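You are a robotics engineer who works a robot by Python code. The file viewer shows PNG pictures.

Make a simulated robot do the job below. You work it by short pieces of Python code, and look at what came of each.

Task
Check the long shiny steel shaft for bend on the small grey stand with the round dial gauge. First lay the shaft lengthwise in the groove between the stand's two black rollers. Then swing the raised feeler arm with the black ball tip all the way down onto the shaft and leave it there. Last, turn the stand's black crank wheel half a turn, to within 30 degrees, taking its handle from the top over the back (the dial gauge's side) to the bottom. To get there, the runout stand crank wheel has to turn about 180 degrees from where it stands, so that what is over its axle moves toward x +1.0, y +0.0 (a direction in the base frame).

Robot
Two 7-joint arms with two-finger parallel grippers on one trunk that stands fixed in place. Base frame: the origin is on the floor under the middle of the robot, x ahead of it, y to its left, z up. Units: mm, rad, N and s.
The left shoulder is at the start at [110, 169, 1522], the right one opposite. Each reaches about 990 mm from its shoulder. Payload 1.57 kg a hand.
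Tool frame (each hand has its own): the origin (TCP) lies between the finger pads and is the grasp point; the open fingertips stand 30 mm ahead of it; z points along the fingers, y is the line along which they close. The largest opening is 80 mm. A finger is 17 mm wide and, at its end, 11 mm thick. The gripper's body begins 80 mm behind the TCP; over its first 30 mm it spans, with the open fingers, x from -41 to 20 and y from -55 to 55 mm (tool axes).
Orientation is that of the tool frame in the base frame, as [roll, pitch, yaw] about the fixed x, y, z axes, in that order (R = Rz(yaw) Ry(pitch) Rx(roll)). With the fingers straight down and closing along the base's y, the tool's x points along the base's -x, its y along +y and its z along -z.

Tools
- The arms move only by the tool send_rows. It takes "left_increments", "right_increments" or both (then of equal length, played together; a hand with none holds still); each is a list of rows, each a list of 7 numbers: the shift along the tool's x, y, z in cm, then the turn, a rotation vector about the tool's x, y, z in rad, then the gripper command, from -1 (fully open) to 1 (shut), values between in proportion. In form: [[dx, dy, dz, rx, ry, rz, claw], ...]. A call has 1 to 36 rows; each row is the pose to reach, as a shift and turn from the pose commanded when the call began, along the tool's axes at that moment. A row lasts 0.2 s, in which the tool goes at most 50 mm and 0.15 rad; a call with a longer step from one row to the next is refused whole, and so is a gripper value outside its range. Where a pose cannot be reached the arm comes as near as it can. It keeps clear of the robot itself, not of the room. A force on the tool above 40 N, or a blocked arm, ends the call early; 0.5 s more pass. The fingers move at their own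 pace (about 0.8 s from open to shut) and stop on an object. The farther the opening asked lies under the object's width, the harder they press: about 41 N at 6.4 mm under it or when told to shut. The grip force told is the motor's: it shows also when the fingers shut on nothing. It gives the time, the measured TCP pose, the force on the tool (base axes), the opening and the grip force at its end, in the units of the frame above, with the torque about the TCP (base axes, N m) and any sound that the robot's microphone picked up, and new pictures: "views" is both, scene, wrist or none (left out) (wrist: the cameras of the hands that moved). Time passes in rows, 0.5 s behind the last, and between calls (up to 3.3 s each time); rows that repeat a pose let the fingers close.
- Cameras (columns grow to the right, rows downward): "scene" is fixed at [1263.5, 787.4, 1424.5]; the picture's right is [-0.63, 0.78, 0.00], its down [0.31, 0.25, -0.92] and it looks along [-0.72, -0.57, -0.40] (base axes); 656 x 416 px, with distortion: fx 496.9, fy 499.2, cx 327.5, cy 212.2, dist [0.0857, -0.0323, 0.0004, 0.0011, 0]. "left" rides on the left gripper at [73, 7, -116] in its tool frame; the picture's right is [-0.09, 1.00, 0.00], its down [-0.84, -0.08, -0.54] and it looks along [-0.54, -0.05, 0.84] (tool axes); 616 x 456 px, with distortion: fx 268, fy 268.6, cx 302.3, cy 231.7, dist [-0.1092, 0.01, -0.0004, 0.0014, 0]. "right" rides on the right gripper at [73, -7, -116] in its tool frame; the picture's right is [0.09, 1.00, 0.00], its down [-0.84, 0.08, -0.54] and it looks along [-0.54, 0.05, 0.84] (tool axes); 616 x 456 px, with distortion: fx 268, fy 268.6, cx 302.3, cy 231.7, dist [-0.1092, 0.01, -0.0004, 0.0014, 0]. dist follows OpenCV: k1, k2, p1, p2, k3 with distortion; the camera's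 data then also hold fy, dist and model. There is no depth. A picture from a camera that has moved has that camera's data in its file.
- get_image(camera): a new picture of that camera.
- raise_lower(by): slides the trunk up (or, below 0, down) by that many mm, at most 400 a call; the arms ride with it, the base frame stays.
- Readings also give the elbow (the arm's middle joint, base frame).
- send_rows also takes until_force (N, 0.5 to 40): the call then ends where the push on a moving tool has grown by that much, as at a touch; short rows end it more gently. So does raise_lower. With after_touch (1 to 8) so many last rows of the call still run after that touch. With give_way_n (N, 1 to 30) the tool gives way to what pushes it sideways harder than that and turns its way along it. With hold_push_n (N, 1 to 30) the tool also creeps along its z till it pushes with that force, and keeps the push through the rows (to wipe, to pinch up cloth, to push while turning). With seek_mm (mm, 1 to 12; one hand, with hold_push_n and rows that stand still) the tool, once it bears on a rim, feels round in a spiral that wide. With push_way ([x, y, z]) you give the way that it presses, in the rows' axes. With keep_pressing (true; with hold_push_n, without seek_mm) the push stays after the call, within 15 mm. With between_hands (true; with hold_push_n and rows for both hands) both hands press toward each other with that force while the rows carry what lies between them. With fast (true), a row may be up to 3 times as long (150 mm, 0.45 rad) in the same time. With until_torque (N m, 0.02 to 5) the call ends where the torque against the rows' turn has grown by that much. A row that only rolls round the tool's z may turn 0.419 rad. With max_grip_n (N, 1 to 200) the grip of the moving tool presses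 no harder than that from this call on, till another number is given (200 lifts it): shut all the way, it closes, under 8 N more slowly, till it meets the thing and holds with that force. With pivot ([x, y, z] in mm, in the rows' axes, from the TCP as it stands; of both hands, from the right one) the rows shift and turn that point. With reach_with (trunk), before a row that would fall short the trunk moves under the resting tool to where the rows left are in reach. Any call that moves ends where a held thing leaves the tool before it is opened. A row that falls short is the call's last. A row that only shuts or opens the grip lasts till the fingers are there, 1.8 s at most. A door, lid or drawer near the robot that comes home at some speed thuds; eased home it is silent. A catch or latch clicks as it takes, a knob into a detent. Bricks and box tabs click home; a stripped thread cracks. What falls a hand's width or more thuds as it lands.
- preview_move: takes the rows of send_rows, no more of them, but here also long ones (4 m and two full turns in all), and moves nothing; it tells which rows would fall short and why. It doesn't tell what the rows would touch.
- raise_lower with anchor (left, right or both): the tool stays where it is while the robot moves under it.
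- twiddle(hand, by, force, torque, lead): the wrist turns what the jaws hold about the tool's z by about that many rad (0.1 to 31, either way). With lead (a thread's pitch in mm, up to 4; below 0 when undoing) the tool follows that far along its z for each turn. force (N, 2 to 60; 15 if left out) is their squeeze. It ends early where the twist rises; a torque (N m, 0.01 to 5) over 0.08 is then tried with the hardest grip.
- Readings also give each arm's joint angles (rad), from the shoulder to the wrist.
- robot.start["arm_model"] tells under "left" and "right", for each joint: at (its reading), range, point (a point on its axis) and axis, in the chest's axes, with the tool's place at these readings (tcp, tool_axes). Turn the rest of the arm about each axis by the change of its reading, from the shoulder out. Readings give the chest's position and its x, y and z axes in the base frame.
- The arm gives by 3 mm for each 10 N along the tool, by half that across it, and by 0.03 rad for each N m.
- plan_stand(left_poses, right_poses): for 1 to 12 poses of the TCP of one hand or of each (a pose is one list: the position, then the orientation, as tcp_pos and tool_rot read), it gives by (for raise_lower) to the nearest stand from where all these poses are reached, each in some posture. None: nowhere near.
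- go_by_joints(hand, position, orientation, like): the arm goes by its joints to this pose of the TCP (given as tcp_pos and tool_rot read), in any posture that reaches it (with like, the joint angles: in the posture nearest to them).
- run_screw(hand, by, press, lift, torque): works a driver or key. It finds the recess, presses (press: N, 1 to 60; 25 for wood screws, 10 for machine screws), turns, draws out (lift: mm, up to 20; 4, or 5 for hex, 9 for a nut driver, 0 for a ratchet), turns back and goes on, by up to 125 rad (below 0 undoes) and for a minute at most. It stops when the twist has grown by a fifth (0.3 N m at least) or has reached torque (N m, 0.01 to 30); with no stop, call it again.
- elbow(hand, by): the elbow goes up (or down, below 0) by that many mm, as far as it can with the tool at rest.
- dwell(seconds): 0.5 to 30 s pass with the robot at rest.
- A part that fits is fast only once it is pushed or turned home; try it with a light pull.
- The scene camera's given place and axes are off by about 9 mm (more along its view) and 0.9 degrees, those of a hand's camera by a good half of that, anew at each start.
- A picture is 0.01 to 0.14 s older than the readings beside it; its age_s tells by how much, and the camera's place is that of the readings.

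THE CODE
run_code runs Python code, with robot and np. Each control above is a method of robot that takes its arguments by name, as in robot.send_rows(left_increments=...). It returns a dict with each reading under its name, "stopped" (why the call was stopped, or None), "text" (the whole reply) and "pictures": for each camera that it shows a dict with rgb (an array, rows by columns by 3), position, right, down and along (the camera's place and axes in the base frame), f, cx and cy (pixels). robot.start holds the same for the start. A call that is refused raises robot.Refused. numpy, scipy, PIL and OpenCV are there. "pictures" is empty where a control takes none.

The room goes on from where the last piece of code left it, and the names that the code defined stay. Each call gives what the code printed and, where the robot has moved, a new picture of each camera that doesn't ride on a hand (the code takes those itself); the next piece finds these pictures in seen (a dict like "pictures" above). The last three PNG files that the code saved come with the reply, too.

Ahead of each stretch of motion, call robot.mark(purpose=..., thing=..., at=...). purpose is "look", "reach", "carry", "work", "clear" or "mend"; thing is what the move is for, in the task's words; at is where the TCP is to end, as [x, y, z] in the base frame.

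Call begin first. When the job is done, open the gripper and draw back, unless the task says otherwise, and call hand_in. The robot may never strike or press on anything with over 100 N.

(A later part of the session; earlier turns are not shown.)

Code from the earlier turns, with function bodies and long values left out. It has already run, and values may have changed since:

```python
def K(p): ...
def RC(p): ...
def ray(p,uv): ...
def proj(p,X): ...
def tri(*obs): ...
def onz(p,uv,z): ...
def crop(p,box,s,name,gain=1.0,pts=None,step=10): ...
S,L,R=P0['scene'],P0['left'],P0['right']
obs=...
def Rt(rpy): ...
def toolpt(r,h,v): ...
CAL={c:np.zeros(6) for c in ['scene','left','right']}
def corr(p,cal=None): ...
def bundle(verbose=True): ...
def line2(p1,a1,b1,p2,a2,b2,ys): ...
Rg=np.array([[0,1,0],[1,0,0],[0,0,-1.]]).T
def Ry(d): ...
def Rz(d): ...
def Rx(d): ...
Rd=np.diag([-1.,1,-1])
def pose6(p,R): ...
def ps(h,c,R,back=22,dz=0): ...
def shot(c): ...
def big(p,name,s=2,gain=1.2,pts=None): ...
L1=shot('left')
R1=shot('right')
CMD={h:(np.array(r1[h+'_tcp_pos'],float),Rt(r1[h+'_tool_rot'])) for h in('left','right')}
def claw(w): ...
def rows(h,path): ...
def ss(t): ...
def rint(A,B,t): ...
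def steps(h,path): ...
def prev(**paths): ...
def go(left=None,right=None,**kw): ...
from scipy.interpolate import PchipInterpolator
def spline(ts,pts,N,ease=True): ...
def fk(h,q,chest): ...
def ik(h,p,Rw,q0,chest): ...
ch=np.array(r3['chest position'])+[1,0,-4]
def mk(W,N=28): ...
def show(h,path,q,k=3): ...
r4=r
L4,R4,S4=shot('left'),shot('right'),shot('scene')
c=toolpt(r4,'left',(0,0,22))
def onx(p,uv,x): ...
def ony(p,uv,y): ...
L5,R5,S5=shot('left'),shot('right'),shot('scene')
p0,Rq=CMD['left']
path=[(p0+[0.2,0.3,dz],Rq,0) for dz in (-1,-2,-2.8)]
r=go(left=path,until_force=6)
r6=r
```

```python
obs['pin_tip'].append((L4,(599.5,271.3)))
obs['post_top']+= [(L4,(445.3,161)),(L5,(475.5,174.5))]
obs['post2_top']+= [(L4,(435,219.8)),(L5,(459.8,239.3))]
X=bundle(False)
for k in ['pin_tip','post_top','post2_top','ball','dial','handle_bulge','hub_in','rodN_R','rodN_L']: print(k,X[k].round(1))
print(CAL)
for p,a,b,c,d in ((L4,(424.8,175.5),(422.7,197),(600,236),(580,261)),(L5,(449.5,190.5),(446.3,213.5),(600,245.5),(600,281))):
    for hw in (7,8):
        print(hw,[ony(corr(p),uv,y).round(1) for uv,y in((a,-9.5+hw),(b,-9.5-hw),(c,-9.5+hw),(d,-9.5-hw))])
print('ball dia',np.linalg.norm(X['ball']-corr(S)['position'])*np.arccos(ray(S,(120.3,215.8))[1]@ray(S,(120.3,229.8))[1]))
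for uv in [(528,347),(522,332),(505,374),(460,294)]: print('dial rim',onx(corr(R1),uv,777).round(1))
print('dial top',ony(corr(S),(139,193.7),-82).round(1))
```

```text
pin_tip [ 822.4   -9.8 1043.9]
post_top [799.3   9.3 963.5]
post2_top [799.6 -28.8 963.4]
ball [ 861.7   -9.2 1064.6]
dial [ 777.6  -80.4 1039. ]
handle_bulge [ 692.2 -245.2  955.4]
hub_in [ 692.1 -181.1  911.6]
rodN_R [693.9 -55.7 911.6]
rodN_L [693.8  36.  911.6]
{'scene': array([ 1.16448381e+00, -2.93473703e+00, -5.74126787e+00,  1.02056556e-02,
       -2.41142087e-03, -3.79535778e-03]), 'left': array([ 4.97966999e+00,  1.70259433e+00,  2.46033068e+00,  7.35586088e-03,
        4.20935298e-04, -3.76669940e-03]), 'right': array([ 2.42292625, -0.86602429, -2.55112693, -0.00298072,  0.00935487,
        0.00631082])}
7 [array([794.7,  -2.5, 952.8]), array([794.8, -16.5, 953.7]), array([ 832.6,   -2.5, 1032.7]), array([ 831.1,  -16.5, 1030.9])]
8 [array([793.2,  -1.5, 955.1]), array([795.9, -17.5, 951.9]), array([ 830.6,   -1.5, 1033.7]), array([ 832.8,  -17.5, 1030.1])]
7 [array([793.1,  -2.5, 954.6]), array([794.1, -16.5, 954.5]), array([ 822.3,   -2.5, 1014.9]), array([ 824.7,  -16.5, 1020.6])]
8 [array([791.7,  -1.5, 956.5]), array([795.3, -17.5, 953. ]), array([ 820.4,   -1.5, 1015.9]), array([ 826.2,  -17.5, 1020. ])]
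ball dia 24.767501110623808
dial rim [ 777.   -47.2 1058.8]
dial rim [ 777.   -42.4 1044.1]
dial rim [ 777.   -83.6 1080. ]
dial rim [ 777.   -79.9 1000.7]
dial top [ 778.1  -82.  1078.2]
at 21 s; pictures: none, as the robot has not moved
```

```python
from scipy.spatial import cKDTree
print('table edge',onz(corr(L1),(300,63),842))
def box(lo,hi,s=4):
    g=np.meshgrid(*[np.linspace(a,b,max(2,int((b-a)/s)+1)) for a,b in zip(lo,hi)]);return np.stack(g,-1).reshape(-1,3)
dl=box((770,-122,997),(797,-39,1081),2.5);dl=dl[np.hypot(dl[:,1]+80.4,dl[:,2]-1039)<41]
arm=np.array([[794.3+.43*t+.903*u,y,953.8+.903*t-.43*u] for t in np.arange(0,118,2) for u in(0,8) for y in(-17,-9,-2)]+[[822.4+.9*u,-9.8,1044-.43*u] for u in range(-2,12,2)])
bl=box((-13,)*3,(13,)*3,2);bl=bl[np.linalg.norm(bl,axis=1)<12.6]+X['ball']
sh=box((700,-135,919),(725,116,944),2.5);sh=sh[np.hypot(sh[:,0]-712.4,sh[:,2]-931.5)<12]
OB={'dial':cKDTree(dl),'arm':cKDTree(arm),'ball':cKDTree(bl),'shaft':cKDTree(sh),'posts':cKDTree(box((787,-36,867),(811,17,964)))}
def grip(w,h='left'):
    w=max(w,24);P_=[]
    for s in(-1,1):
        P_+=[box((-8.5,w/2,0),(8.5,w/2+11,30))*[1,s,1],box((-8.5,w/2,-80),(8.5,w/2+15,0))*[1,s,1]]
    P_+=[box((-41,-60,-112),(22,60,-80),8),box((-45,-45,-215),(45,45,-112),15),box((50,-30,-150),(100,30,-100),10)]
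    return np.vstack(P_)
def clear(path,names):
    out={}
    for n in names:
        d=[OB[n].query(grip(w)@Rq.T+p)[0].min() for p,Rq,w in path];out[n]=np.round(d).astype(int).tolist()
        print(n,out[n])
ball=np.array([861.7,-9.4,1064.6]);BK=20
def mkb(W,N):
    d=np.r_[0,np.cumsum(np.linalg.norm(np.diff(np.array(W)[:,:3],axis=0),axis=1))];path=[]
    f=PchipInterpolator(d/d[-1],np.array(W,float),axis=0)
    for i in range(1,N+1):
        t=i/N;q=f(.5*t+.5*ss(t));Rq=Ry(-q[3])@Rz(q[4])@Rg;path.append((q[:3]-BK*Rq[:,2],Rq,q[5]))
    return path
p0,R0=CMD['left'];c0=p0+BK*R0[:,2]
W=[(*c0,8,0,40),(713,-9,972,9,0,40),(742,0,1020,25,35,42),(782,2,1068,47,72,44),(825,-7,1085,55,90,44),(*ball,55,90,44)]
pathA=[(p0,R0,40)]+mkb(W,26)
clear(pathA,OB);show('left',pathA,r6['left_joint angles']);r=prev(left=pathA)
piv=np.array([799.3,-9.6,957.]);rad=np.hypot(*(ball-piv)[[0,2]]);a0=np.degrees(np.arctan2(ball[2]-piv[2],ball[0]-piv[0]));print(rad,a0)
def arc(a,lean,w=0,rad=rad,piv=piv):
    Rq=Ry(-lean)@Rd;return (piv+rad*np.array([np.cos(np.radians(a)),0,np.sin(np.radians(a))])-BK*Rq[:,2],Rq,w)
q=np.array(r6['left_joint angles'])
for p,Rq,_ in pathA: q,_=ik('left',p,Rq,q,ch)
qA=q
for le in (55,45,35):
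    q=qA;print('end lean',le)
    pb=[arc(a0+(175-a0)*t,55+(le-55)*t) for t in np.linspace(0,1,9)]
    for p,Rq,_ in pb:
        q,e_=ik('left',p,Rq,q,ch);print(p.round(),q.round(2),round(e_,1),fk('left',q,ch)[2][3].round())
    r=prev(left=pathA+pb[1:])
```

```text
table edge [458.2595968 569.7573382 842.       ]
dial [14, 13, 13, 13, 14, 17, 22, 32, 40, 44, 46, 41, 30, 20, 11, 10, 13, 13, 14, 20, 23, 25, 26, 27, 27, 26, 25]
arm [52, 52, 52, 51, 50, 51, 52, 52, 51, 49, 49, 51, 48, 46, 45, 43, 36, 32, 29, 30, 26, 21, 17, 16, 16, 16, 15]
ball [96, 95, 94, 94, 94, 95, 96, 97, 98, 95, 90, 83, 76, 70, 67, 62, 56, 49, 39, 32, 27, 21, 16, 12, 11, 11, 11]
shaft [9, 9, 10, 10, 15, 20, 26, 33, 39, 44, 52, 60, 71, 83, 97, 111, 123, 136, 144, 140, 137, 134, 130, 125, 120, 115, 110]
posts [44, 44, 44, 43, 43, 42, 41, 41, 43, 48, 56, 63, 68, 72, 74, 79, 85, 92, 100, 105, 109, 110, 110, 108, 107, 105, 103]
1 [708. -11. 954.] 596 [ 0.23  0.57 -0.35  0.08  0.02 -0.62 -1.08] 0.0
4 [709. -10. 974.] 595 [ 0.23  0.58 -0.35  0.09  0.04 -0.64 -1.08] 0.0
7 [711.  -8. 999.] 592 [ 0.24  0.59 -0.35  0.09  0.06 -0.65 -1.06] 0.0
10 [ 724.   -2. 1025.] 571 [ 0.33  0.65 -0.41  0.05  0.11 -0.57 -0.66] 0.0
13 [7.410e+02 1.000e+00 1.051e+03] 547 [ 0.52  0.65 -0.54  0.1   0.02 -0.56 -0.15] 0.0
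16 [ 761.    2. 1077.] 528 [ 0.62  0.65 -0.63  0.12 -0.13 -0.52  0.29] 2.3
19 [ 787.   -2. 1092.] 535 [ 0.59  0.64 -0.63  0.1  -0.25 -0.46  0.62] 0.0
22 [ 814.   -8. 1096.] 557 [ 0.46  0.62 -0.55  0.09 -0.33 -0.44  0.7 ] 0.0
25 [ 835.   -9. 1085.] 577 [ 0.33  0.6  -0.47  0.08 -0.37 -0.42  0.64] 0.0
27 [ 845.   -9. 1076.] 587 [ 0.27  0.59 -0.43  0.08 -0.39 -0.41  0.61] 0.0
left 27 (np.float64(10.981380506953334), 0.17013304577653307)
every row is in reach
124.38456495884041 59.88945455233642
end lean 55
[ 845.  -10. 1076.] [ 0.27  0.59 -0.43  0.08 -0.39 -0.41  0.61] 0.0 [ 488.   68. 1190.]
[ 817.  -10. 1088.] [ 0.45  0.6  -0.55  0.1  -0.39 -0.44  0.68] 0.0 [ 469.   84. 1189.]
[ 786.  -10. 1093.] [ 0.56  0.65 -0.63  0.09 -0.29 -0.45  0.77] 5.4 [ 449.   93. 1205.]
[ 755.  -10. 1090.] [ 0.55  0.65 -0.63  0.1  -0.28 -0.48  0.76] 30.8 [ 448.   88. 1205.]
[ 726.  -10. 1079.] [ 0.52  0.65 -0.63  0.1  -0.27 -0.5   0.78] 55.5 [ 446.   81. 1205.]
[ 700.  -10. 1061.] [ 0.49  0.65 -0.63  0.08 -0.29 -0.49  0.82] 78.0 [ 442.   69. 1205.]
[ 680.  -10. 1038.] [ 0.41  0.65 -0.63  0.02 -0.36 -0.43  0.97] 94.8 [ 434.   43. 1205.]
[ 666.  -10. 1010.] [ 0.09  0.65 -0.63 -0.3  -1.31 -0.2   2.4 ] 74.9 [ 378.  -52. 1205.]
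[659. -10. 979.] [ 0.08  0.65 -0.63 -0.3  -1.23 -0.2   2.34] 61.2 [ 375.  -55. 1205.]
left 35 (np.float64(31.155597838526003), 0.17013304577653307)
every row is in reach
end lean 45
[ 845.  -10. 1076.] [ 0.27  0.59 -0.43  0.08 -0.39 -0.41  0.61] 0.0 [ 488.   68. 1190.]
[ 817.  -10. 1089.] [ 0.43  0.6  -0.54  0.11 -0.37 -0.45  0.65] 0.0 [ 472.   83. 1190.]
[ 786.  -10. 1094.] [ 0.56  0.63 -0.63  0.11 -0.3  -0.48  0.72] 0.0 [ 453.   97. 1196.]
[ 756.  -10. 1091.] [ 0.57  0.65 -0.63  0.12 -0.23 -0.5   0.73] 20.0 [ 449.   96. 1205.]
[ 727.  -10. 1080.] [ 0.56  0.65 -0.63  0.12 -0.2  -0.53  0.73] 40.9 [ 449.   92. 1205.]
[ 701.  -10. 1063.] [ 0.54  0.65 -0.63  0.12 -0.18 -0.54  0.75] 60.0 [ 447.   86. 1205.]
[ 681.  -10. 1040.] [ 0.51  0.65 -0.63  0.09 -0.17 -0.52  0.79] 75.3 [ 445.   77. 1205.]
[ 668.  -10. 1012.] [ 0.46  0.65 -0.63  0.03 -0.19 -0.47  0.87] 83.5 [ 440.   61. 1205.]
[661. -10. 982.] [-0.11  0.65 -0.42 -0.3  -1.08 -0.15  1.94] 62.0 [ 412.  -60. 1235.]
left 35 (np.float64(31.062526134828513), 0.17013304577653307)
every row is in reach
end lean 35
[ 845.  -10. 1076.] [ 0.27  0.59 -0.43  0.08 -0.39 -0.41  0.61] 0.0 [ 488.   68. 1190.]
[ 817.  -10. 1089.] [ 0.41  0.6  -0.52  0.11 -0.35 -0.46  0.63] 0.0 [ 475.   83. 1192.]
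[ 787.  -10. 1094.] [ 0.52  0.6  -0.6   0.15 -0.34 -0.52  0.63] 0.0 [ 462.   94. 1184.]
[ 756.  -10. 1092.] [ 0.58  0.65 -0.63  0.13 -0.18 -0.53  0.71] 8.7 [ 451.  102. 1205.]
[ 728.  -10. 1082.] [ 0.58  0.65 -0.63  0.14 -0.14 -0.56  0.71] 25.3 [ 450.  100. 1205.]
[ 703.  -10. 1064.] [ 0.57  0.65 -0.63  0.13 -0.1  -0.58  0.72] 40.3 [ 450.   98. 1205.]
[ 683.  -10. 1041.] [ 0.56  0.65 -0.63  0.12 -0.07 -0.57  0.74] 52.3 [ 449.   94. 1205.]
[ 670.  -10. 1014.] [ 0.54  0.65 -0.63  0.08 -0.04 -0.54  0.76] 58.5 [ 448.   88. 1205.]
[664. -10. 984.] [ 0.52  0.65 -0.63  0.03 -0.03 -0.49  0.79] 56.1 [ 445.   79. 1205.]
left 35 (np.float64(30.966002571264344), 0.17013304577653307)
every row is in reach
at 21 s; pictures: scene
```

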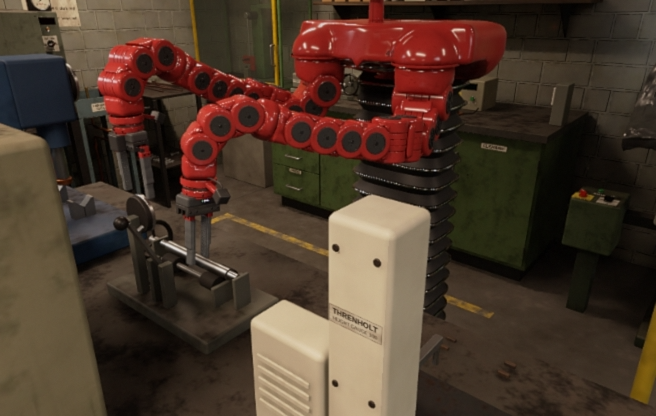

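```python
def mkt(T,W,base=Rg):
    f=PchipInterpolator(T,np.array(W,float),axis=0);path=[]
    for i in range(1,T[-1]+1):
        q=f(i);Rq=Ry(-q[3])@Rz(q[4])@base;path.append((q[:3]-BK*Rq[:,2],Rq,q[5]))
    return path
W=[(*c0,8,0,40),(711,-9,968,9,0,40),(738,8,1020,24,34,42),(780,12,1070,44,66,44),(824,-4,1086,55,89,44),(*ball,55,90,44)]
pathA=[(p0,R0,40)]+mkt([0,3,8,13,18,23],W)
clear(pathA,OB);show('left',pathA,r6['left_joint angles'])
lf=PchipInterpolator([a0,90,120,150,175,190],[55,48,32,17,10,8])
pb=[arc(a,float(lf(a))) for a in np.linspace(a0,178,10)]
show('left',pb,qA,1);clear(pb,['dial','shaft','posts'])
r=prev(left=pathA+pb[1:])
```

```text
dial [14, 14, 14, 18, 25, 39, 49, 53, 54, 44, 33, 24, 21, 22, 23, 21, 21, 24, 25, 27, 28, 28, 27, 25]
arm [52, 53, 51, 52, 53, 53, 53, 53, 55, 56, 54, 51, 46, 39, 34, 30, 27, 29, 24, 19, 16, 16, 16, 15]
ball [96, 95, 95, 96, 98, 99, 100, 97, 91, 83, 77, 72, 67, 62, 54, 44, 35, 30, 25, 20, 15, 11, 11, 11]
shaft [9, 10, 12, 20, 27, 34, 41, 48, 57, 67, 80, 94, 107, 120, 131, 143, 145, 140, 137, 134, 130, 124, 118, 110]
posts [44, 44, 44, 44, 43, 43, 46, 53, 61, 70, 74, 77, 81, 85, 91, 97, 103, 107, 110, 111, 110, 109, 106, 103]
1 [708. -11. 954.] 596 [ 0.23  0.57 -0.35  0.08  0.02 -0.62 -1.08] 0.0
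4 [708.  -9. 988.] 592 [ 0.25  0.59 -0.36  0.09  0.06 -0.64 -1.07] 0.0
7 [ 718.    2. 1019.] 572 [ 0.33  0.65 -0.4   0.04  0.13 -0.58 -0.76] 0.0
10 [ 736.    9. 1049.] 549 [ 0.52  0.65 -0.53  0.1   0.06 -0.58 -0.26] 0.0
13 [ 758.   12. 1079.] 532 [ 0.62  0.65 -0.61  0.13 -0.08 -0.54  0.13] 0.0
16 [ 782.    7. 1092.] 533 [ 0.61  0.64 -0.63  0.12 -0.23 -0.49  0.47] 0.0
19 [ 808.   -4. 1097.] 549 [ 0.51  0.61 -0.59  0.11 -0.36 -0.46  0.67] 0.0
22 [ 831.   -8. 1089.] 573 [ 0.37  0.6  -0.49  0.1  -0.38 -0.43  0.63] 0.0
24 [ 845.   -9. 1076.] 587 [ 0.28  0.58 -0.43  0.09 -0.4  -0.42  0.6 ] 0.0
1 [ 845.  -10. 1076.] 587 [ 0.27  0.59 -0.43  0.08 -0.39 -0.41  0.61] 0.0
2 [ 820.  -10. 1088.] 567 [ 0.4   0.6  -0.51  0.11 -0.35 -0.46  0.63] 0.0
3 [ 793.  -10. 1094.] 550 [ 0.48  0.6  -0.57  0.14 -0.31 -0.52  0.62] 0.0
4 [ 765.  -10. 1094.] 537 [ 0.52  0.6  -0.6   0.17 -0.28 -0.58  0.59] 0.0
5 [ 740.  -10. 1088.] 534 [ 0.5   0.59 -0.58  0.2  -0.23 -0.65  0.56] 0.0
6 [ 717.  -10. 1076.] 534 [ 0.5   0.59 -0.57  0.2  -0.13 -0.68  0.59] 0.0
7 [ 698.  -10. 1058.] 538 [ 0.51  0.61 -0.56  0.17  0.03 -0.68  0.64] 0.0
8 [ 684.  -10. 1035.] 544 [ 0.51  0.61 -0.55  0.15  0.09 -0.68  0.65] 0.0
9 [ 675.  -10. 1009.] 549 [ 0.51  0.6  -0.55  0.13  0.09 -0.68  0.64] 0.0
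10 [672. -10. 981.] 556 [ 0.49  0.58 -0.54  0.11  0.07 -0.66  0.63] 0.0
dial [26, 27, 20, 15, 17, 32, 53, 71, 74, 71]
shaft [110, 130, 153, 140, 122, 104, 85, 66, 44, 24]
posts [103, 103, 104, 103, 102, 102, 98, 97, 99, 102]
left 33 (np.float64(28.276768635155975), 0.1699273451126706)
every row is in reach
at 21 s; pictures: scene
```

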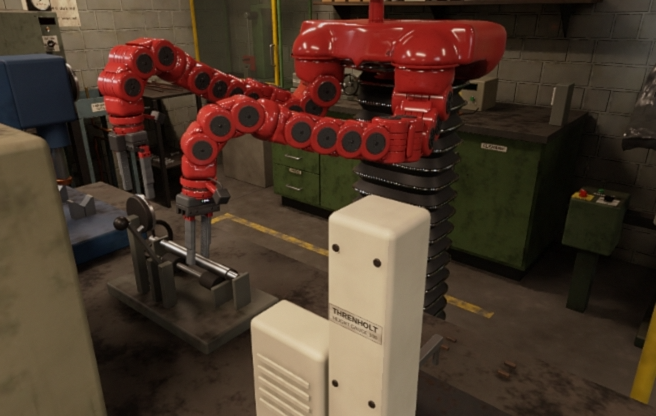

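```python
CMD['left']=(np.array([708.0,-9.6,954.]),Rz(-.3)@Ry(-8)@Rg)
p0,R0=CMD['left']
robot.mark(purpose='clear',thing='long shiny steel shaft',at=[706,-9.6,988])
path=[(p0,R0,38)]+[(p0+[dx,0,dz],R0,38) for dx,dz in((-.7,6),(-2,20),(-2,34))]
r=go(left=path); r7=r
L7,R7,S7=shot('left'),shot('right'),shot('scene')
big(L7,'a.png')
crop(R7,(330,110,616,330),4,'b.png',1.3)
p0,R0=CMD['left'];c0=p0+BK*R0[:,2]
W=[(*c0,8,0,44),(738,8,1020,24,30,44),(780,12,1070,44,62,44),(824,-4,1086,55,88,44),(*(ball+[-12,0,8.4]),55,90,44)]
pathA=mkt([0,5,10,15,19],W);clear(pathA,OB);r=prev(left=pathA)
```

```text
time_s: 22.7
left_tcp_pos: [706.8, -9.0, 987.6]
left_tool_rot: [3.005, 0.0, 1.566]
left_wrist_force: [0.1, -0.3, -0.3]
left_wrist_torque: [-0.02, 0.0, -0.03]
left_width: 38.3
left_gripper_force: 0.0
left_joint angles: [0.204, 0.588, -0.34, 0.073, 0.061, -0.632, -1.077]
left_elbow: [498.1, 83.2, 1208.4]
right_tcp_pos: [690.1, -240.8, 1048.3]
right_tool_rot: [3.139, 0.001, -3.141]
right_wrist_force: [1.1, 0.3, 0.2]
right_wrist_torque: [-0.02, 0.0, 0.0]
right_width: 79.9
right_gripper_force: 0.0
right_joint angles: [0.585, 0.651, -0.288, 0.049, 0.236, -0.691, 0.073]
right_elbow: [494.1, -254.4, 1266.4]
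left joints allow a turn about the tool's z of: [1.92, -4.014]
trunk travel left (down, up): [-597.0, 293.0]
chest position: [3.7, -1.1, 1198.8]
chest axes: [[1.0, 0.0, -0.0036], [0.0, 1.0, 0.0006], [0.0036, -0.0006, 1.0]]
left err [ 0.8  0.6 -0.4] [0.   0.17 0.03]
dial [28, 43, 50, 52, 54, 45, 35, 26, 21, 21, 23, 21, 21, 24, 25, 26, 27, 26, 25]
arm [50, 50, 51, 52, 54, 54, 52, 50, 47, 39, 34, 29, 27, 29, 24, 20, 17, 16, 15]
ball [97, 98, 100, 95, 89, 81, 74, 70, 65, 60, 55, 44, 35, 29, 25, 20, 16, 12, 11]
shaft [27, 33, 40, 47, 56, 66, 78, 92, 106, 118, 129, 141, 145, 139, 137, 134, 130, 125, 119]
posts [40, 40, 45, 52, 61, 70, 74, 77, 80, 84, 89, 96, 102, 107, 109, 110, 110, 108, 105]
left 19 (np.float64(12.954553495740202), 0.13840113598239576)
every row is in reach
at 23 s; pictures: scene, a.png, b.png
```

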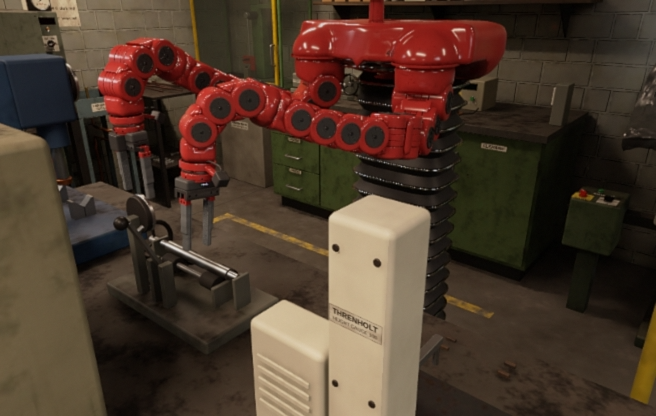

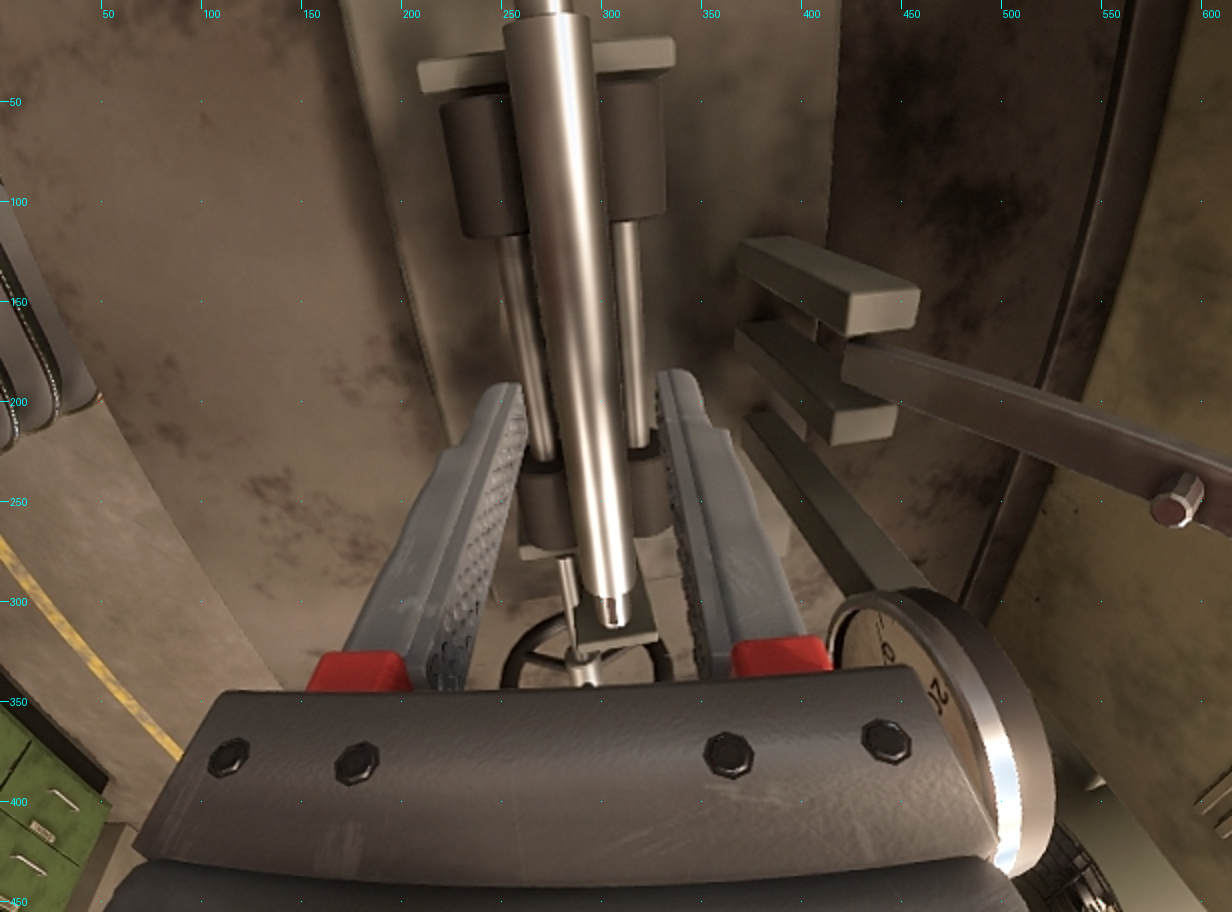

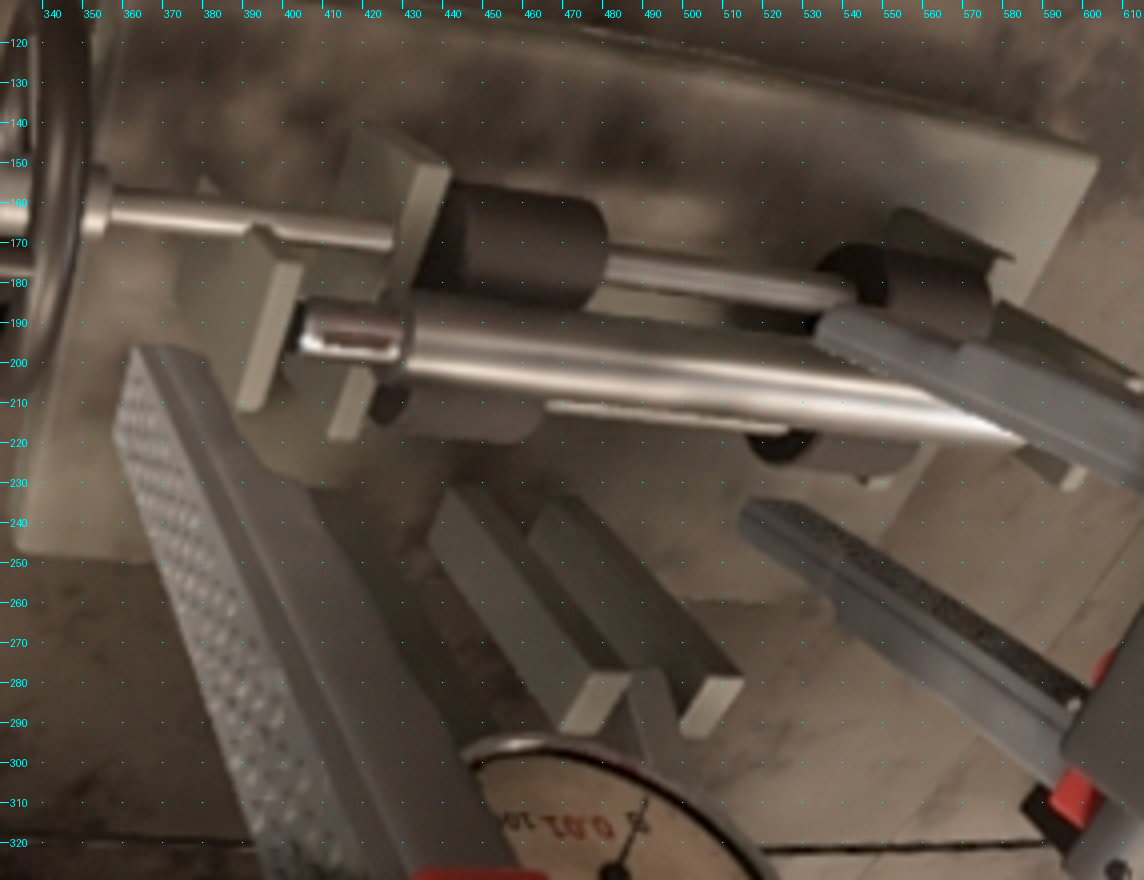

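```python
W=[(*c0,8,0,44),(738,8,1020,24,30,44),(780,12,1070,44,62,44),(824,-4,1086,55,88,44),(*(ball+3*(Ry(-55)@Rd)[:,2]),55,90,44)]
pathA=mkt([0,5,10,15,20],W);clear(pathA,['dial','ball']);r=prev(left=pathA)
BK=17
if 'every row' in r['text']:
    robot.mark(purpose='reach',thing='feeler arm black ball tip',at=pathA[-1][0].round(1).tolist())
    r=go(left=pathA); r8=r
    L8,R8,S8=shot('left'),shot('right'),shot('scene')
    big(L8,'a.png',pts=proj(corr(L8),[ball,toolpt(r,'left',(0,0,17)),X['pin_tip'],X['dial']]))
    crop(S8,(90,150,260,310),6,'b.png',1.5)
```

```text
dial [28, 43, 50, 52, 54, 45, 35, 26, 21, 21, 23, 21, 21, 23, 25, 26, 28, 28, 27, 24]
ball [97, 98, 100, 95, 89, 81, 74, 70, 65, 60, 55, 44, 36, 30, 25, 19, 14, 10, 11, 11]
left 20 (np.float64(12.954553495740202), 0.13840113598239576)
every row is in reach
time_s: 27.2
left_tcp_pos: [849.2, -10.1, 1073.6]
left_tool_rot: [3.131, 0.96, 3.137]
left_wrist_force: [-0.5, 0.2, -1.0]
left_wrist_torque: [0.0, 0.0, 0.01]
left_width: 44.4
left_gripper_force: 0.1
left_joint angles: [0.112, 0.461, -0.346, 0.206, -0.552, -0.452, 0.372]
left_elbow: [481.6, 55.5, 1128.7]
right_tcp_pos: [690.2, -240.9, 1048.3]
right_tool_rot: [3.139, 0.001, -3.141]
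right_wrist_force: [0.2, -0.2, 0.2]
right_wrist_torque: [0.01, 0.01, 0.01]
right_width: 79.9
right_gripper_force: 0.0
right_joint angles: [0.586, 0.651, -0.288, 0.049, 0.236, -0.691, 0.073]
right_elbow: [494.1, -254.4, 1266.4]
left joints allow a turn about the tool's z of: [3.665, -2.793]
trunk travel left (down, up): [-597.0, 293.0]
chest position: [3.8, -1.1, 1198.9]
chest axes: [[1.0, 0.0, -0.0038], [0.0, 1.0, 0.0006], [0.0038, -0.0006, 1.0]]
left err [ 1.4 -0.7 -0.8] [ 0.35 -0.    0.23]
at 27 s; pictures: scene, a.png, b.png
```

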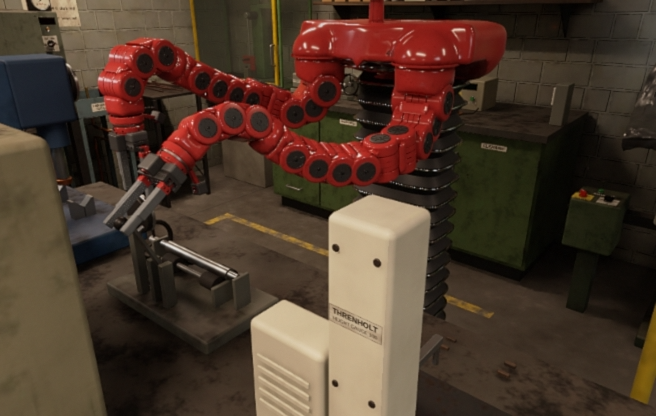

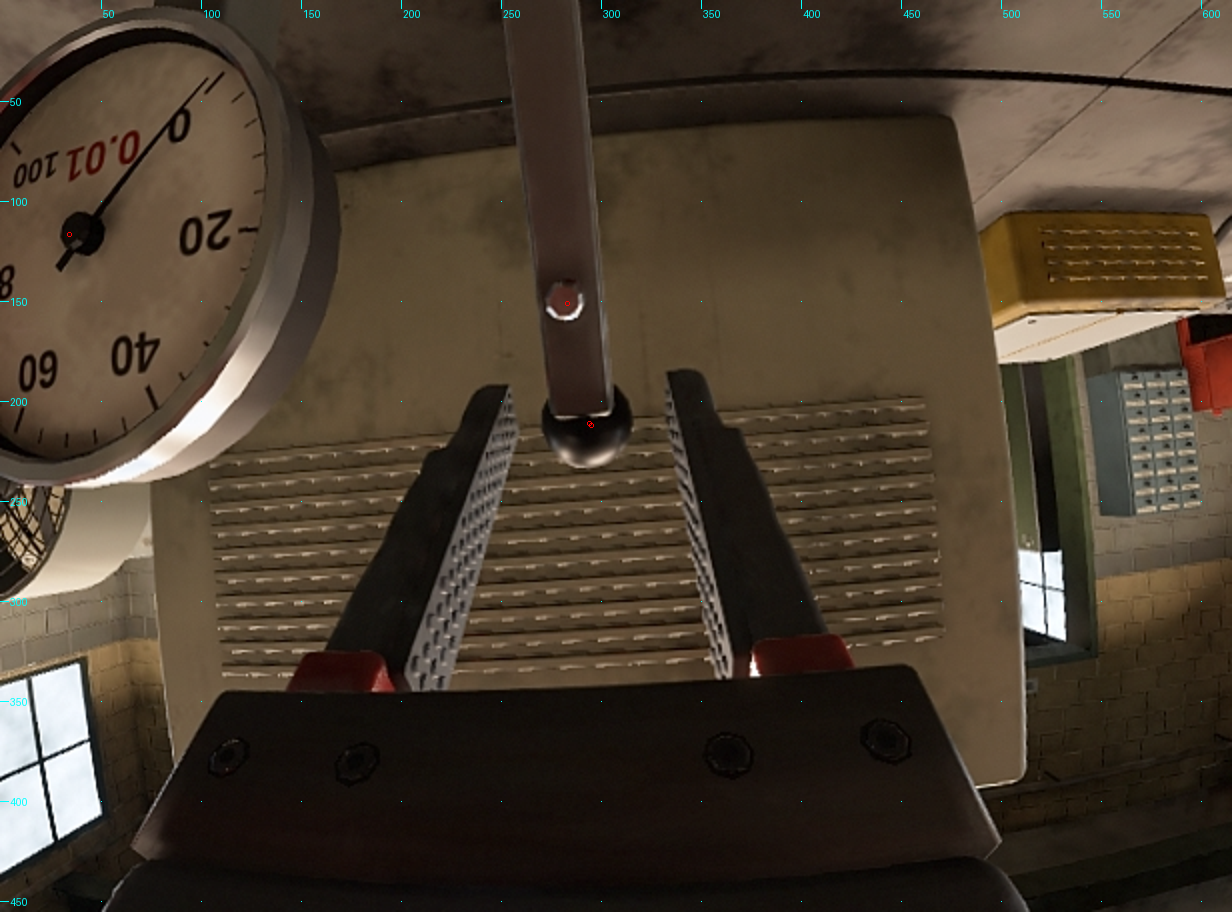

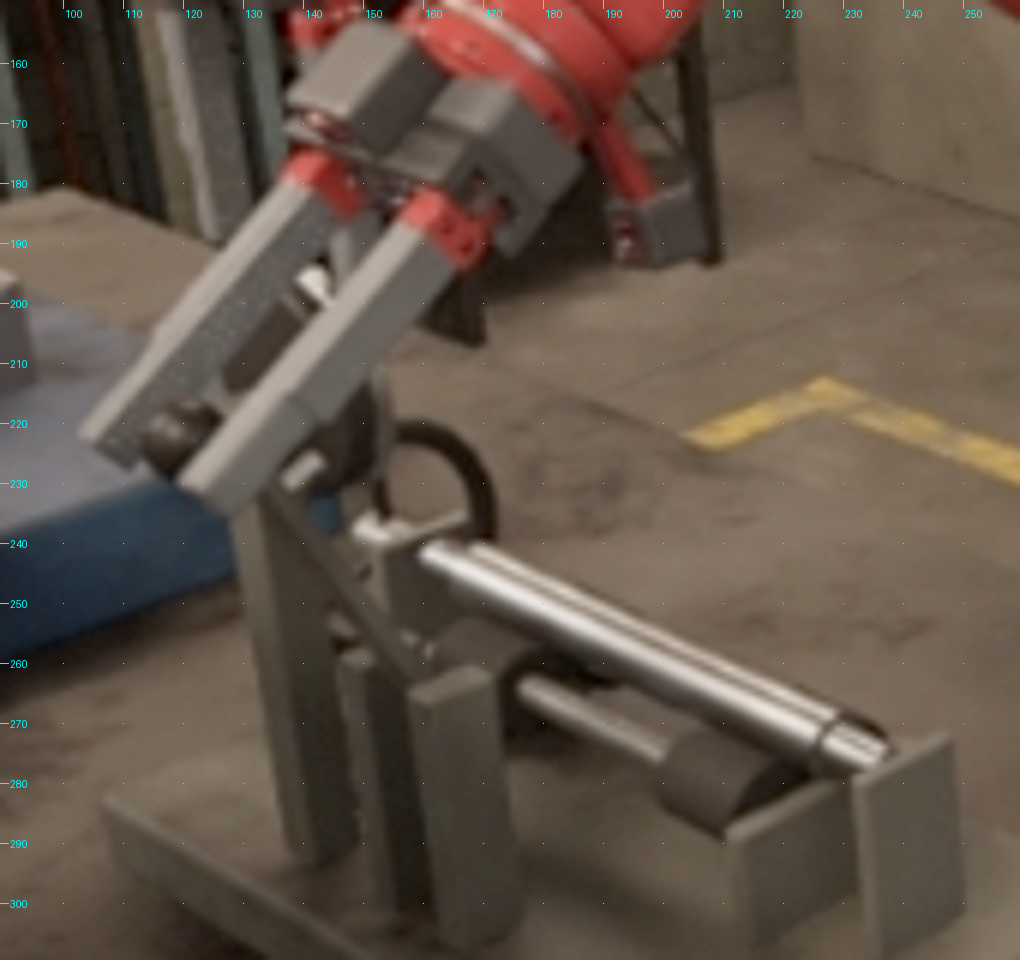

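```python
p0,R0=CMD['left']
r=go(left=[(p0+[-.8,0.2,0.8],R0,0)],max_grip_n=9); r9=r
L9=shot('left');crop(L9,(220,120,370,270),5,'a.png',1.5)
piv=np.array([799.3,-9.4,956.]);p0,R0=CMD['left'];b0=p0+BK*R0[:,2];off=b0-ball
rad=np.hypot(*(ball-piv)[[0,2]]);a0=np.degrees(np.arctan2(ball[2]-piv[2],ball[0]-piv[0]));print(rad,a0,off)
lf=PchipInterpolator([a0,90,175,190],[55,53,36,35])
pb=[arc(a,float(lf(a)),0,rad,piv+off) for a in np.linspace(a0,180,20)]
q=np.array(r9['left_joint angles'])
for p,Rq,_ in pb[::2]:
    q,e_=ik('left',p,Rq,q,ch);print(p.round(),q.round(2),round(e_,1),fk('left',q,ch)[2][3].round())
clear(pb,['dial','shaft']);r=prev(left=pb)
```

```text
time_s: 28.6
left_tcp_pos: [847.2, -10.1, 1076.3]
left_tool_rot: [3.138, 0.96, 3.141]
left_wrist_force: [0.2, 0.3, -0.3]
left_wrist_torque: [0.05, 0.0, -0.02]
left_width: 26.2
left_gripper_force: 2.0
left_joint angles: [0.113, 0.461, -0.346, 0.209, -0.55, -0.454, 0.368]
left_elbow: [481.6, 55.5, 1128.7]
right_tcp_pos: [690.1, -241.0, 1048.3]
right_tool_rot: [3.139, 0.001, -3.141]
right_wrist_force: [0.0, -0.3, -0.5]
right_wrist_torque: [0.02, -0.02, 0.01]
right_width: 79.9
right_gripper_force: 0.0
right_joint angles: [0.585, 0.651, -0.288, 0.049, 0.236, -0.691, 0.073]
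right_elbow: [494.1, -254.4, 1266.4]
left joints allow a turn about the tool's z of: [3.665, -2.793]
trunk travel left (down, up): [-597.0, 293.0]
chest position: [3.6, -1.2, 1198.9]
chest axes: [[1.0, 0.0, -0.0036], [0.0, 1.0, 0.0008], [0.0036, -0.0008, 1.0]]
left err [ 0.2 -0.9  1.1] [ 0.12 -0.    0.13]
125.25062874093683 60.11894360708524 [-0.8  0.2  0.8]
[ 847.   -9. 1075.] [ 0.15  0.5  -0.37  0.23 -0.5  -0.51  0.34] 0.0 [ 499.   48. 1120.]
[ 822.   -9. 1086.] [ 0.19  0.48 -0.43  0.27 -0.59 -0.56  0.27] 0.0 [ 487.   39. 1107.]
[ 795.   -9. 1092.] [ 0.22  0.46 -0.49  0.31 -0.7  -0.6   0.2 ] 0.0 [ 472.   28. 1099.]
[ 768.   -9. 1091.] [ 0.24  0.45 -0.56  0.34 -0.83 -0.62  0.13] 0.0 [ 453.   16. 1093.]
[ 741.   -9. 1085.] [ 0.26  0.43 -0.61  0.35 -0.95 -0.64  0.07] 0.0 [ 433.    5. 1090.]
[ 717.   -9. 1073.] [ 0.21  0.42 -0.63  0.38 -1.06 -0.66 -0.02] 0.0 [ 419.  -13. 1084.]
[ 697.   -9. 1056.] [ 0.16  0.4  -0.63  0.4  -1.15 -0.68 -0.1 ] 0.1 [ 407.  -30. 1076.]
[ 681.   -9. 1035.] [ 0.12  0.38 -0.63  0.42 -1.23 -0.68 -0.17] 5.0 [ 394.  -44. 1066.]
[ 670.   -9. 1011.] [ 0.09  0.36 -0.63  0.43 -1.27 -0.68 -0.2 ] 4.4 [ 386.  -50. 1056.]
[664.  -9. 984.] [ 0.09  0.34 -0.63  0.43 -1.27 -0.68 -0.22] 0.0 [ 381.  -52. 1046.]
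dial [25, 30, 27, 24, 21, 16, 15, 14, 16, 20, 28, 37, 47, 56, 65, 72, 80, 87, 94, 102]
shaft [109, 117, 124, 132, 140, 147, 142, 134, 125, 116, 106, 97, 87, 77, 67, 57, 48, 40, 30, 21]
left 20 (np.float64(13.77486292013793), 0.027979735726217692)
every row is in reach
at 29 s; pictures: scene, a.png
```

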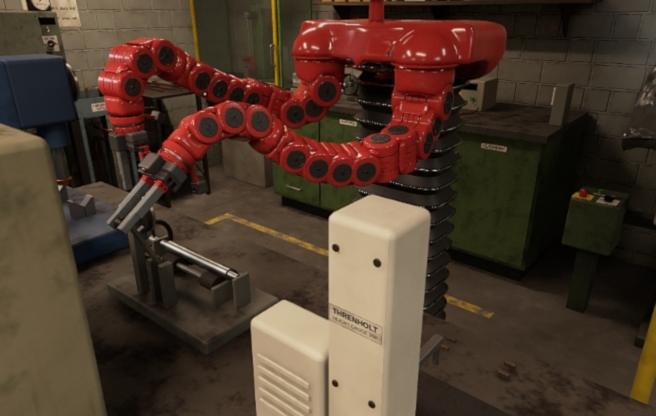

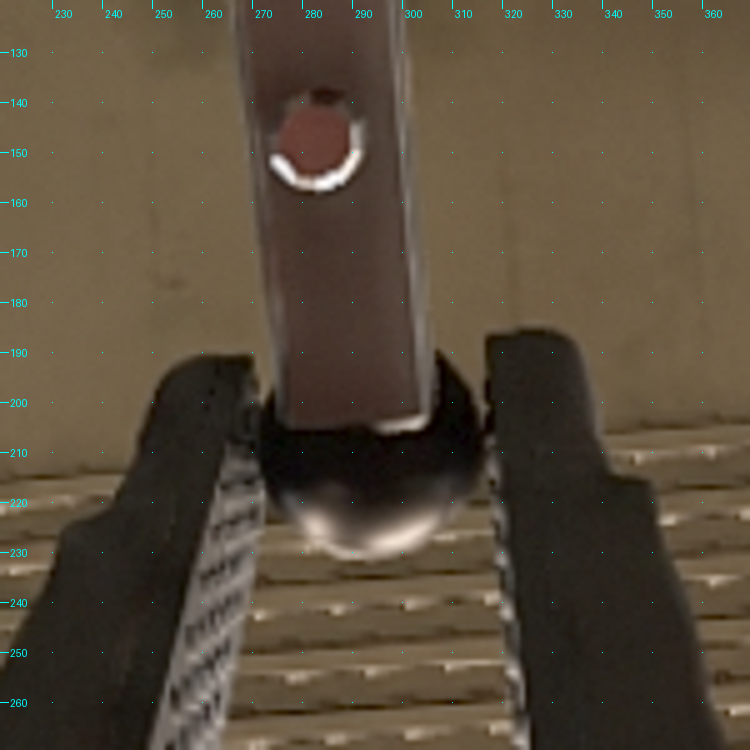

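```python
lf=PchipInterpolator([a0,90,175,190],[55,53,32,31])
pb=[arc(a,float(lf(a)),0,rad,piv+off) for a in np.linspace(a0,182,24)]
r=prev(left=pb)
if 'every row' in r['text']:
    A=[a0+(145-a0)*(.4*t+.6*ss(t)) for t in np.arange(1,17)/16]
    path=[arc(a,float(lf(a)),0,rad,piv+off) for a in A]
    robot.mark(purpose='work',thing='feeler arm',at=arc(175,32,0,rad,piv+off)[0].round(1).tolist())
    r=go(left=path); r10=r
    L10,R10,S10=shot('left'),shot('right'),shot('scene')
    big(L10,'a.png',pts=proj(corr(L10),[toolpt(r,'left',(0,0,17))]))
    crop(S10,(110,150,280,310),6,'b.png',1.5)
    crop(R10,(400,150,616,400),4,'c.png',1.3)
```

```text
left 24 (np.float64(11.573522383838716), 0.02987147639148868)
every row is in reach
time_s: 32.3
left_tcp_pos: [688.3, -11.5, 1041.2]
left_tool_rot: [3.141, 0.672, 3.14]
left_wrist_force: [5.3, -1.5, -2.2]
left_wrist_torque: [-0.06, -0.09, -0.06]
left_width: 25.2
left_gripper_force: 11.1
left_joint angles: [-0.035, 0.346, -0.524, 0.408, -1.093, -0.653, -0.04]
left_elbow: [385.1, -17.6, 1102.8]
right_tcp_pos: [689.7, -242.1, 1045.6]
right_tool_rot: [3.139, -0.001, -3.141]
right_wrist_force: [0.4, 0.3, -0.1]
right_wrist_torque: [-0.01, -0.05, 0.01]
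right_width: 79.9
right_gripper_force: 0.1
right_joint angles: [0.588, 0.649, -0.29, 0.049, 0.236, -0.693, 0.075]
right_elbow: [490.7, -254.3, 1267.2]
left joints allow a turn about the tool's z of: [2.967, -2.967]
trunk travel left (down, up): [-597.0, 293.0]
chest position: [5.5, -1.7, 1198.2]
chest axes: [[1.0, 0.0, -0.0043], [0.0, 1.0, 0.0012], [0.0043, -0.0012, 1.0]]
left err [ 3.  -2.3 -0.7] [ 0.03  0.   -0.07]
at 32 s; pictures: scene, a.png, b.png, c.png
```

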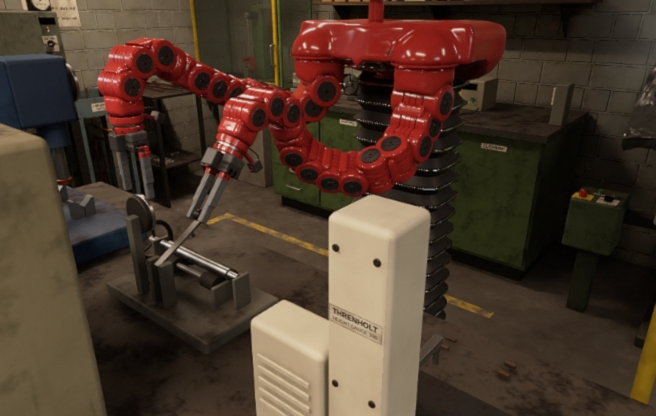

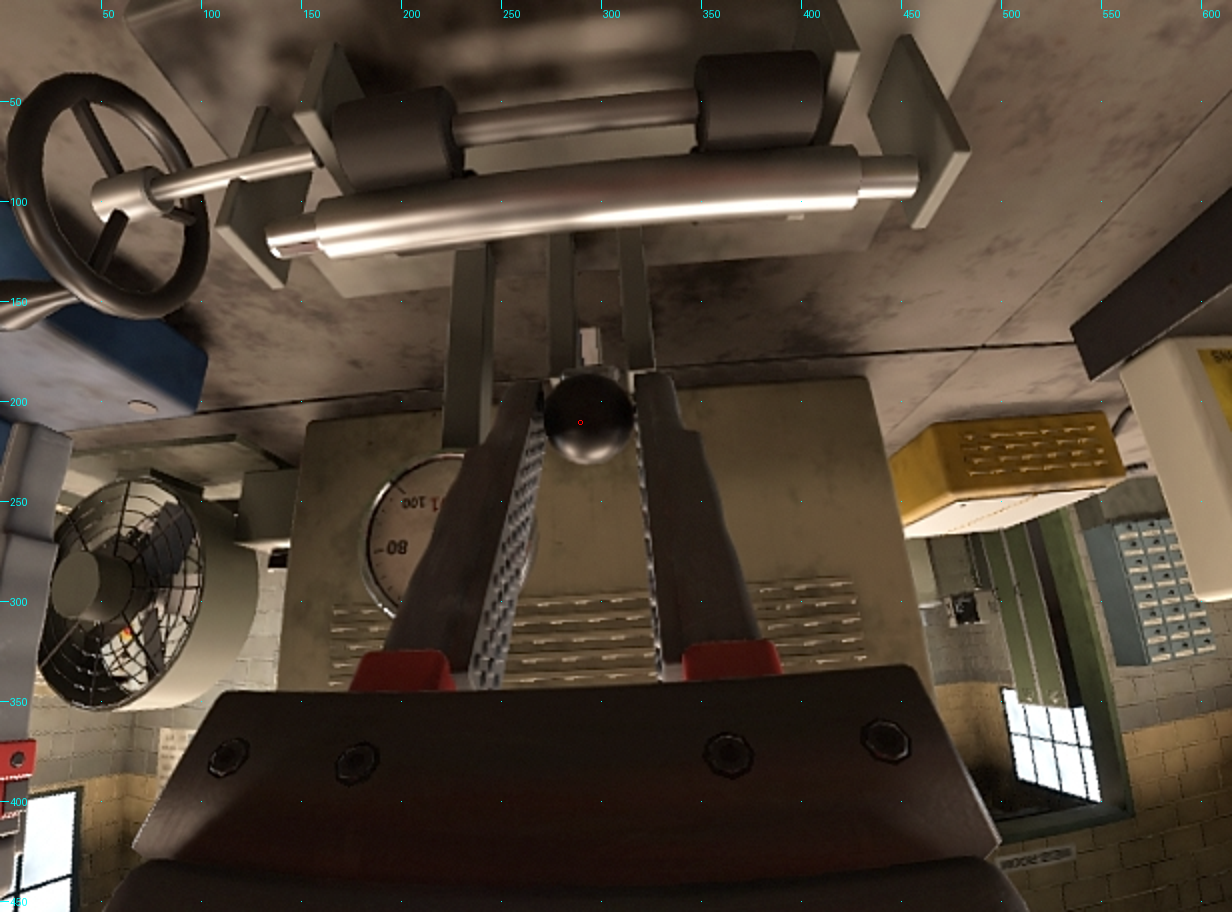

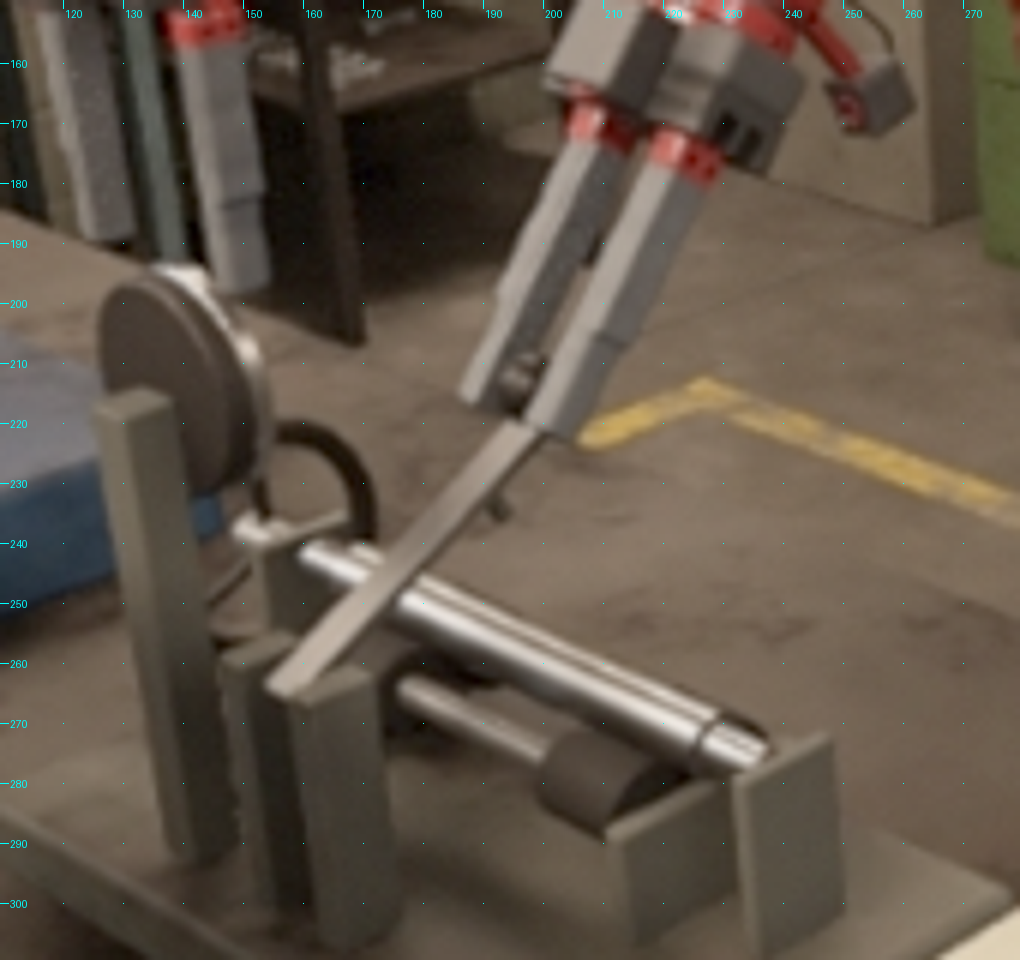

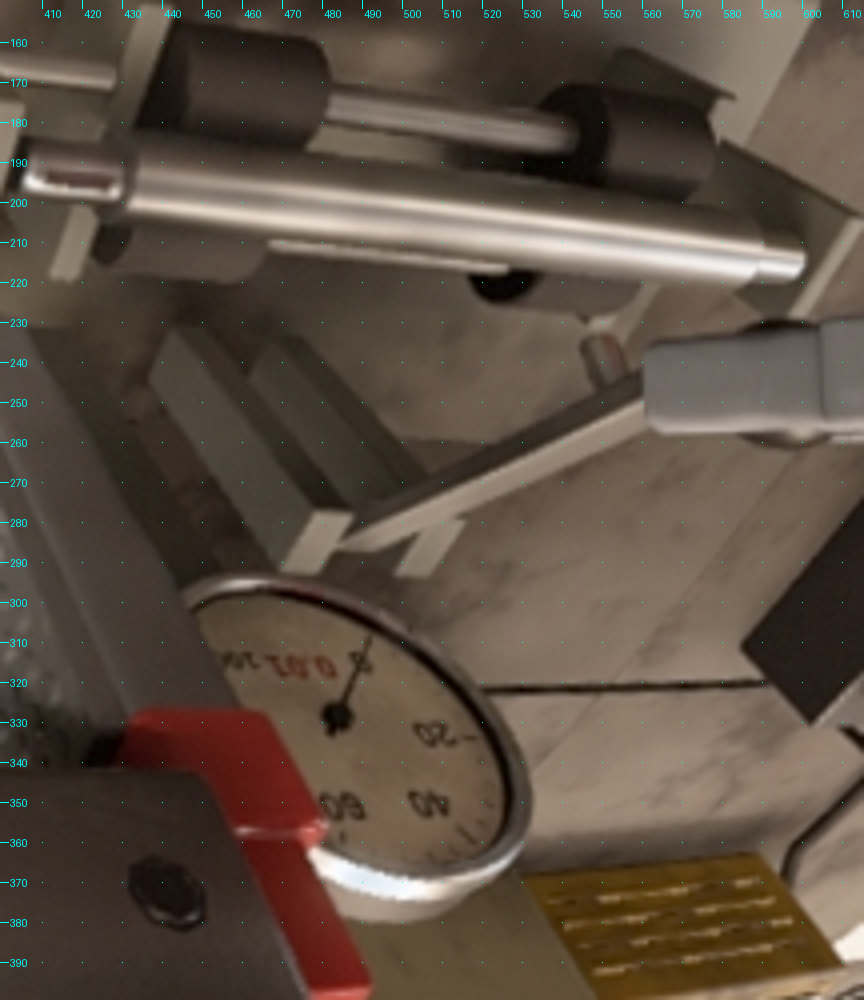

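```python
print('pin',tri((corr(S10),(193.5,235.3)),(corr(R10),(548,235))))
A=[149,154,159,164,168,171,173,174.5,176,177,178,179,180]
path=[arc(a,float(lf(a)),0,rad-(1.3 if a<152 else 2),piv+off) for a in A]
r=go(left=path,until_force=6); r11=r
L11,R11,S11=shot('left'),shot('right'),shot('scene')
print(toolpt(r,'left',(0,0,17)))
big(L11,'a.png')
crop(S11,(130,190,260,310),8,'b.png',1.5)
crop(R11,(440,150,616,330),6,'c.png',1.3)
```

```text
pin (array([715.1, -10.4, 985.6]), [[-0.3, 0.1], [0.7, -0.5]])
time_s: 35.6
left_tcp_pos: [668.8, -10.2, 986.6]
left_tool_rot: [3.138, 0.568, -3.141]
left_wrist_force: [3.6, -1.3, -0.5]
left_wrist_torque: [0.04, -0.02, 0.05]
left_width: 25.2
left_gripper_force: 11.2
left_joint angles: [-0.065, 0.311, -0.517, 0.417, -1.11, -0.658, -0.051]
left_elbow: [376.8, -20.2, 1079.1]
right_tcp_pos: [689.5, -241.6, 1045.7]
right_tool_rot: [3.139, -0.001, -3.141]
right_wrist_force: [-0.4, 0.8, -0.2]
right_wrist_torque: [-0.03, 0.0, -0.01]
right_width: 79.9
right_gripper_force: 0.1
right_joint angles: [0.585, 0.651, -0.288, 0.049, 0.234, -0.691, 0.073]
right_elbow: [496.4, -255.5, 1268.9]
left joints allow a turn about the tool's z of: [2.967, -2.967]
trunk travel left (down, up): [-597.0, 293.0]
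chest position: [4.5, -1.3, 1196.9]
chest axes: [[1.0, 0.0001, -0.0037], [-0.0001, 1.0, 0.0008], [0.0037, -0.0008, 1.0]]
stopped in row 9 (left hand): the force on the tool changed by as much as was asked; the commanded pose now lies on the row's line, as far along as the tool got
left err [ 2.5 -1.  15.3] [ 0.17 -0.96  0.14]
[677.94500505 -10.13350519 972.26945705]
at 36 s; pictures: scene, a.png, b.png, c.png
```

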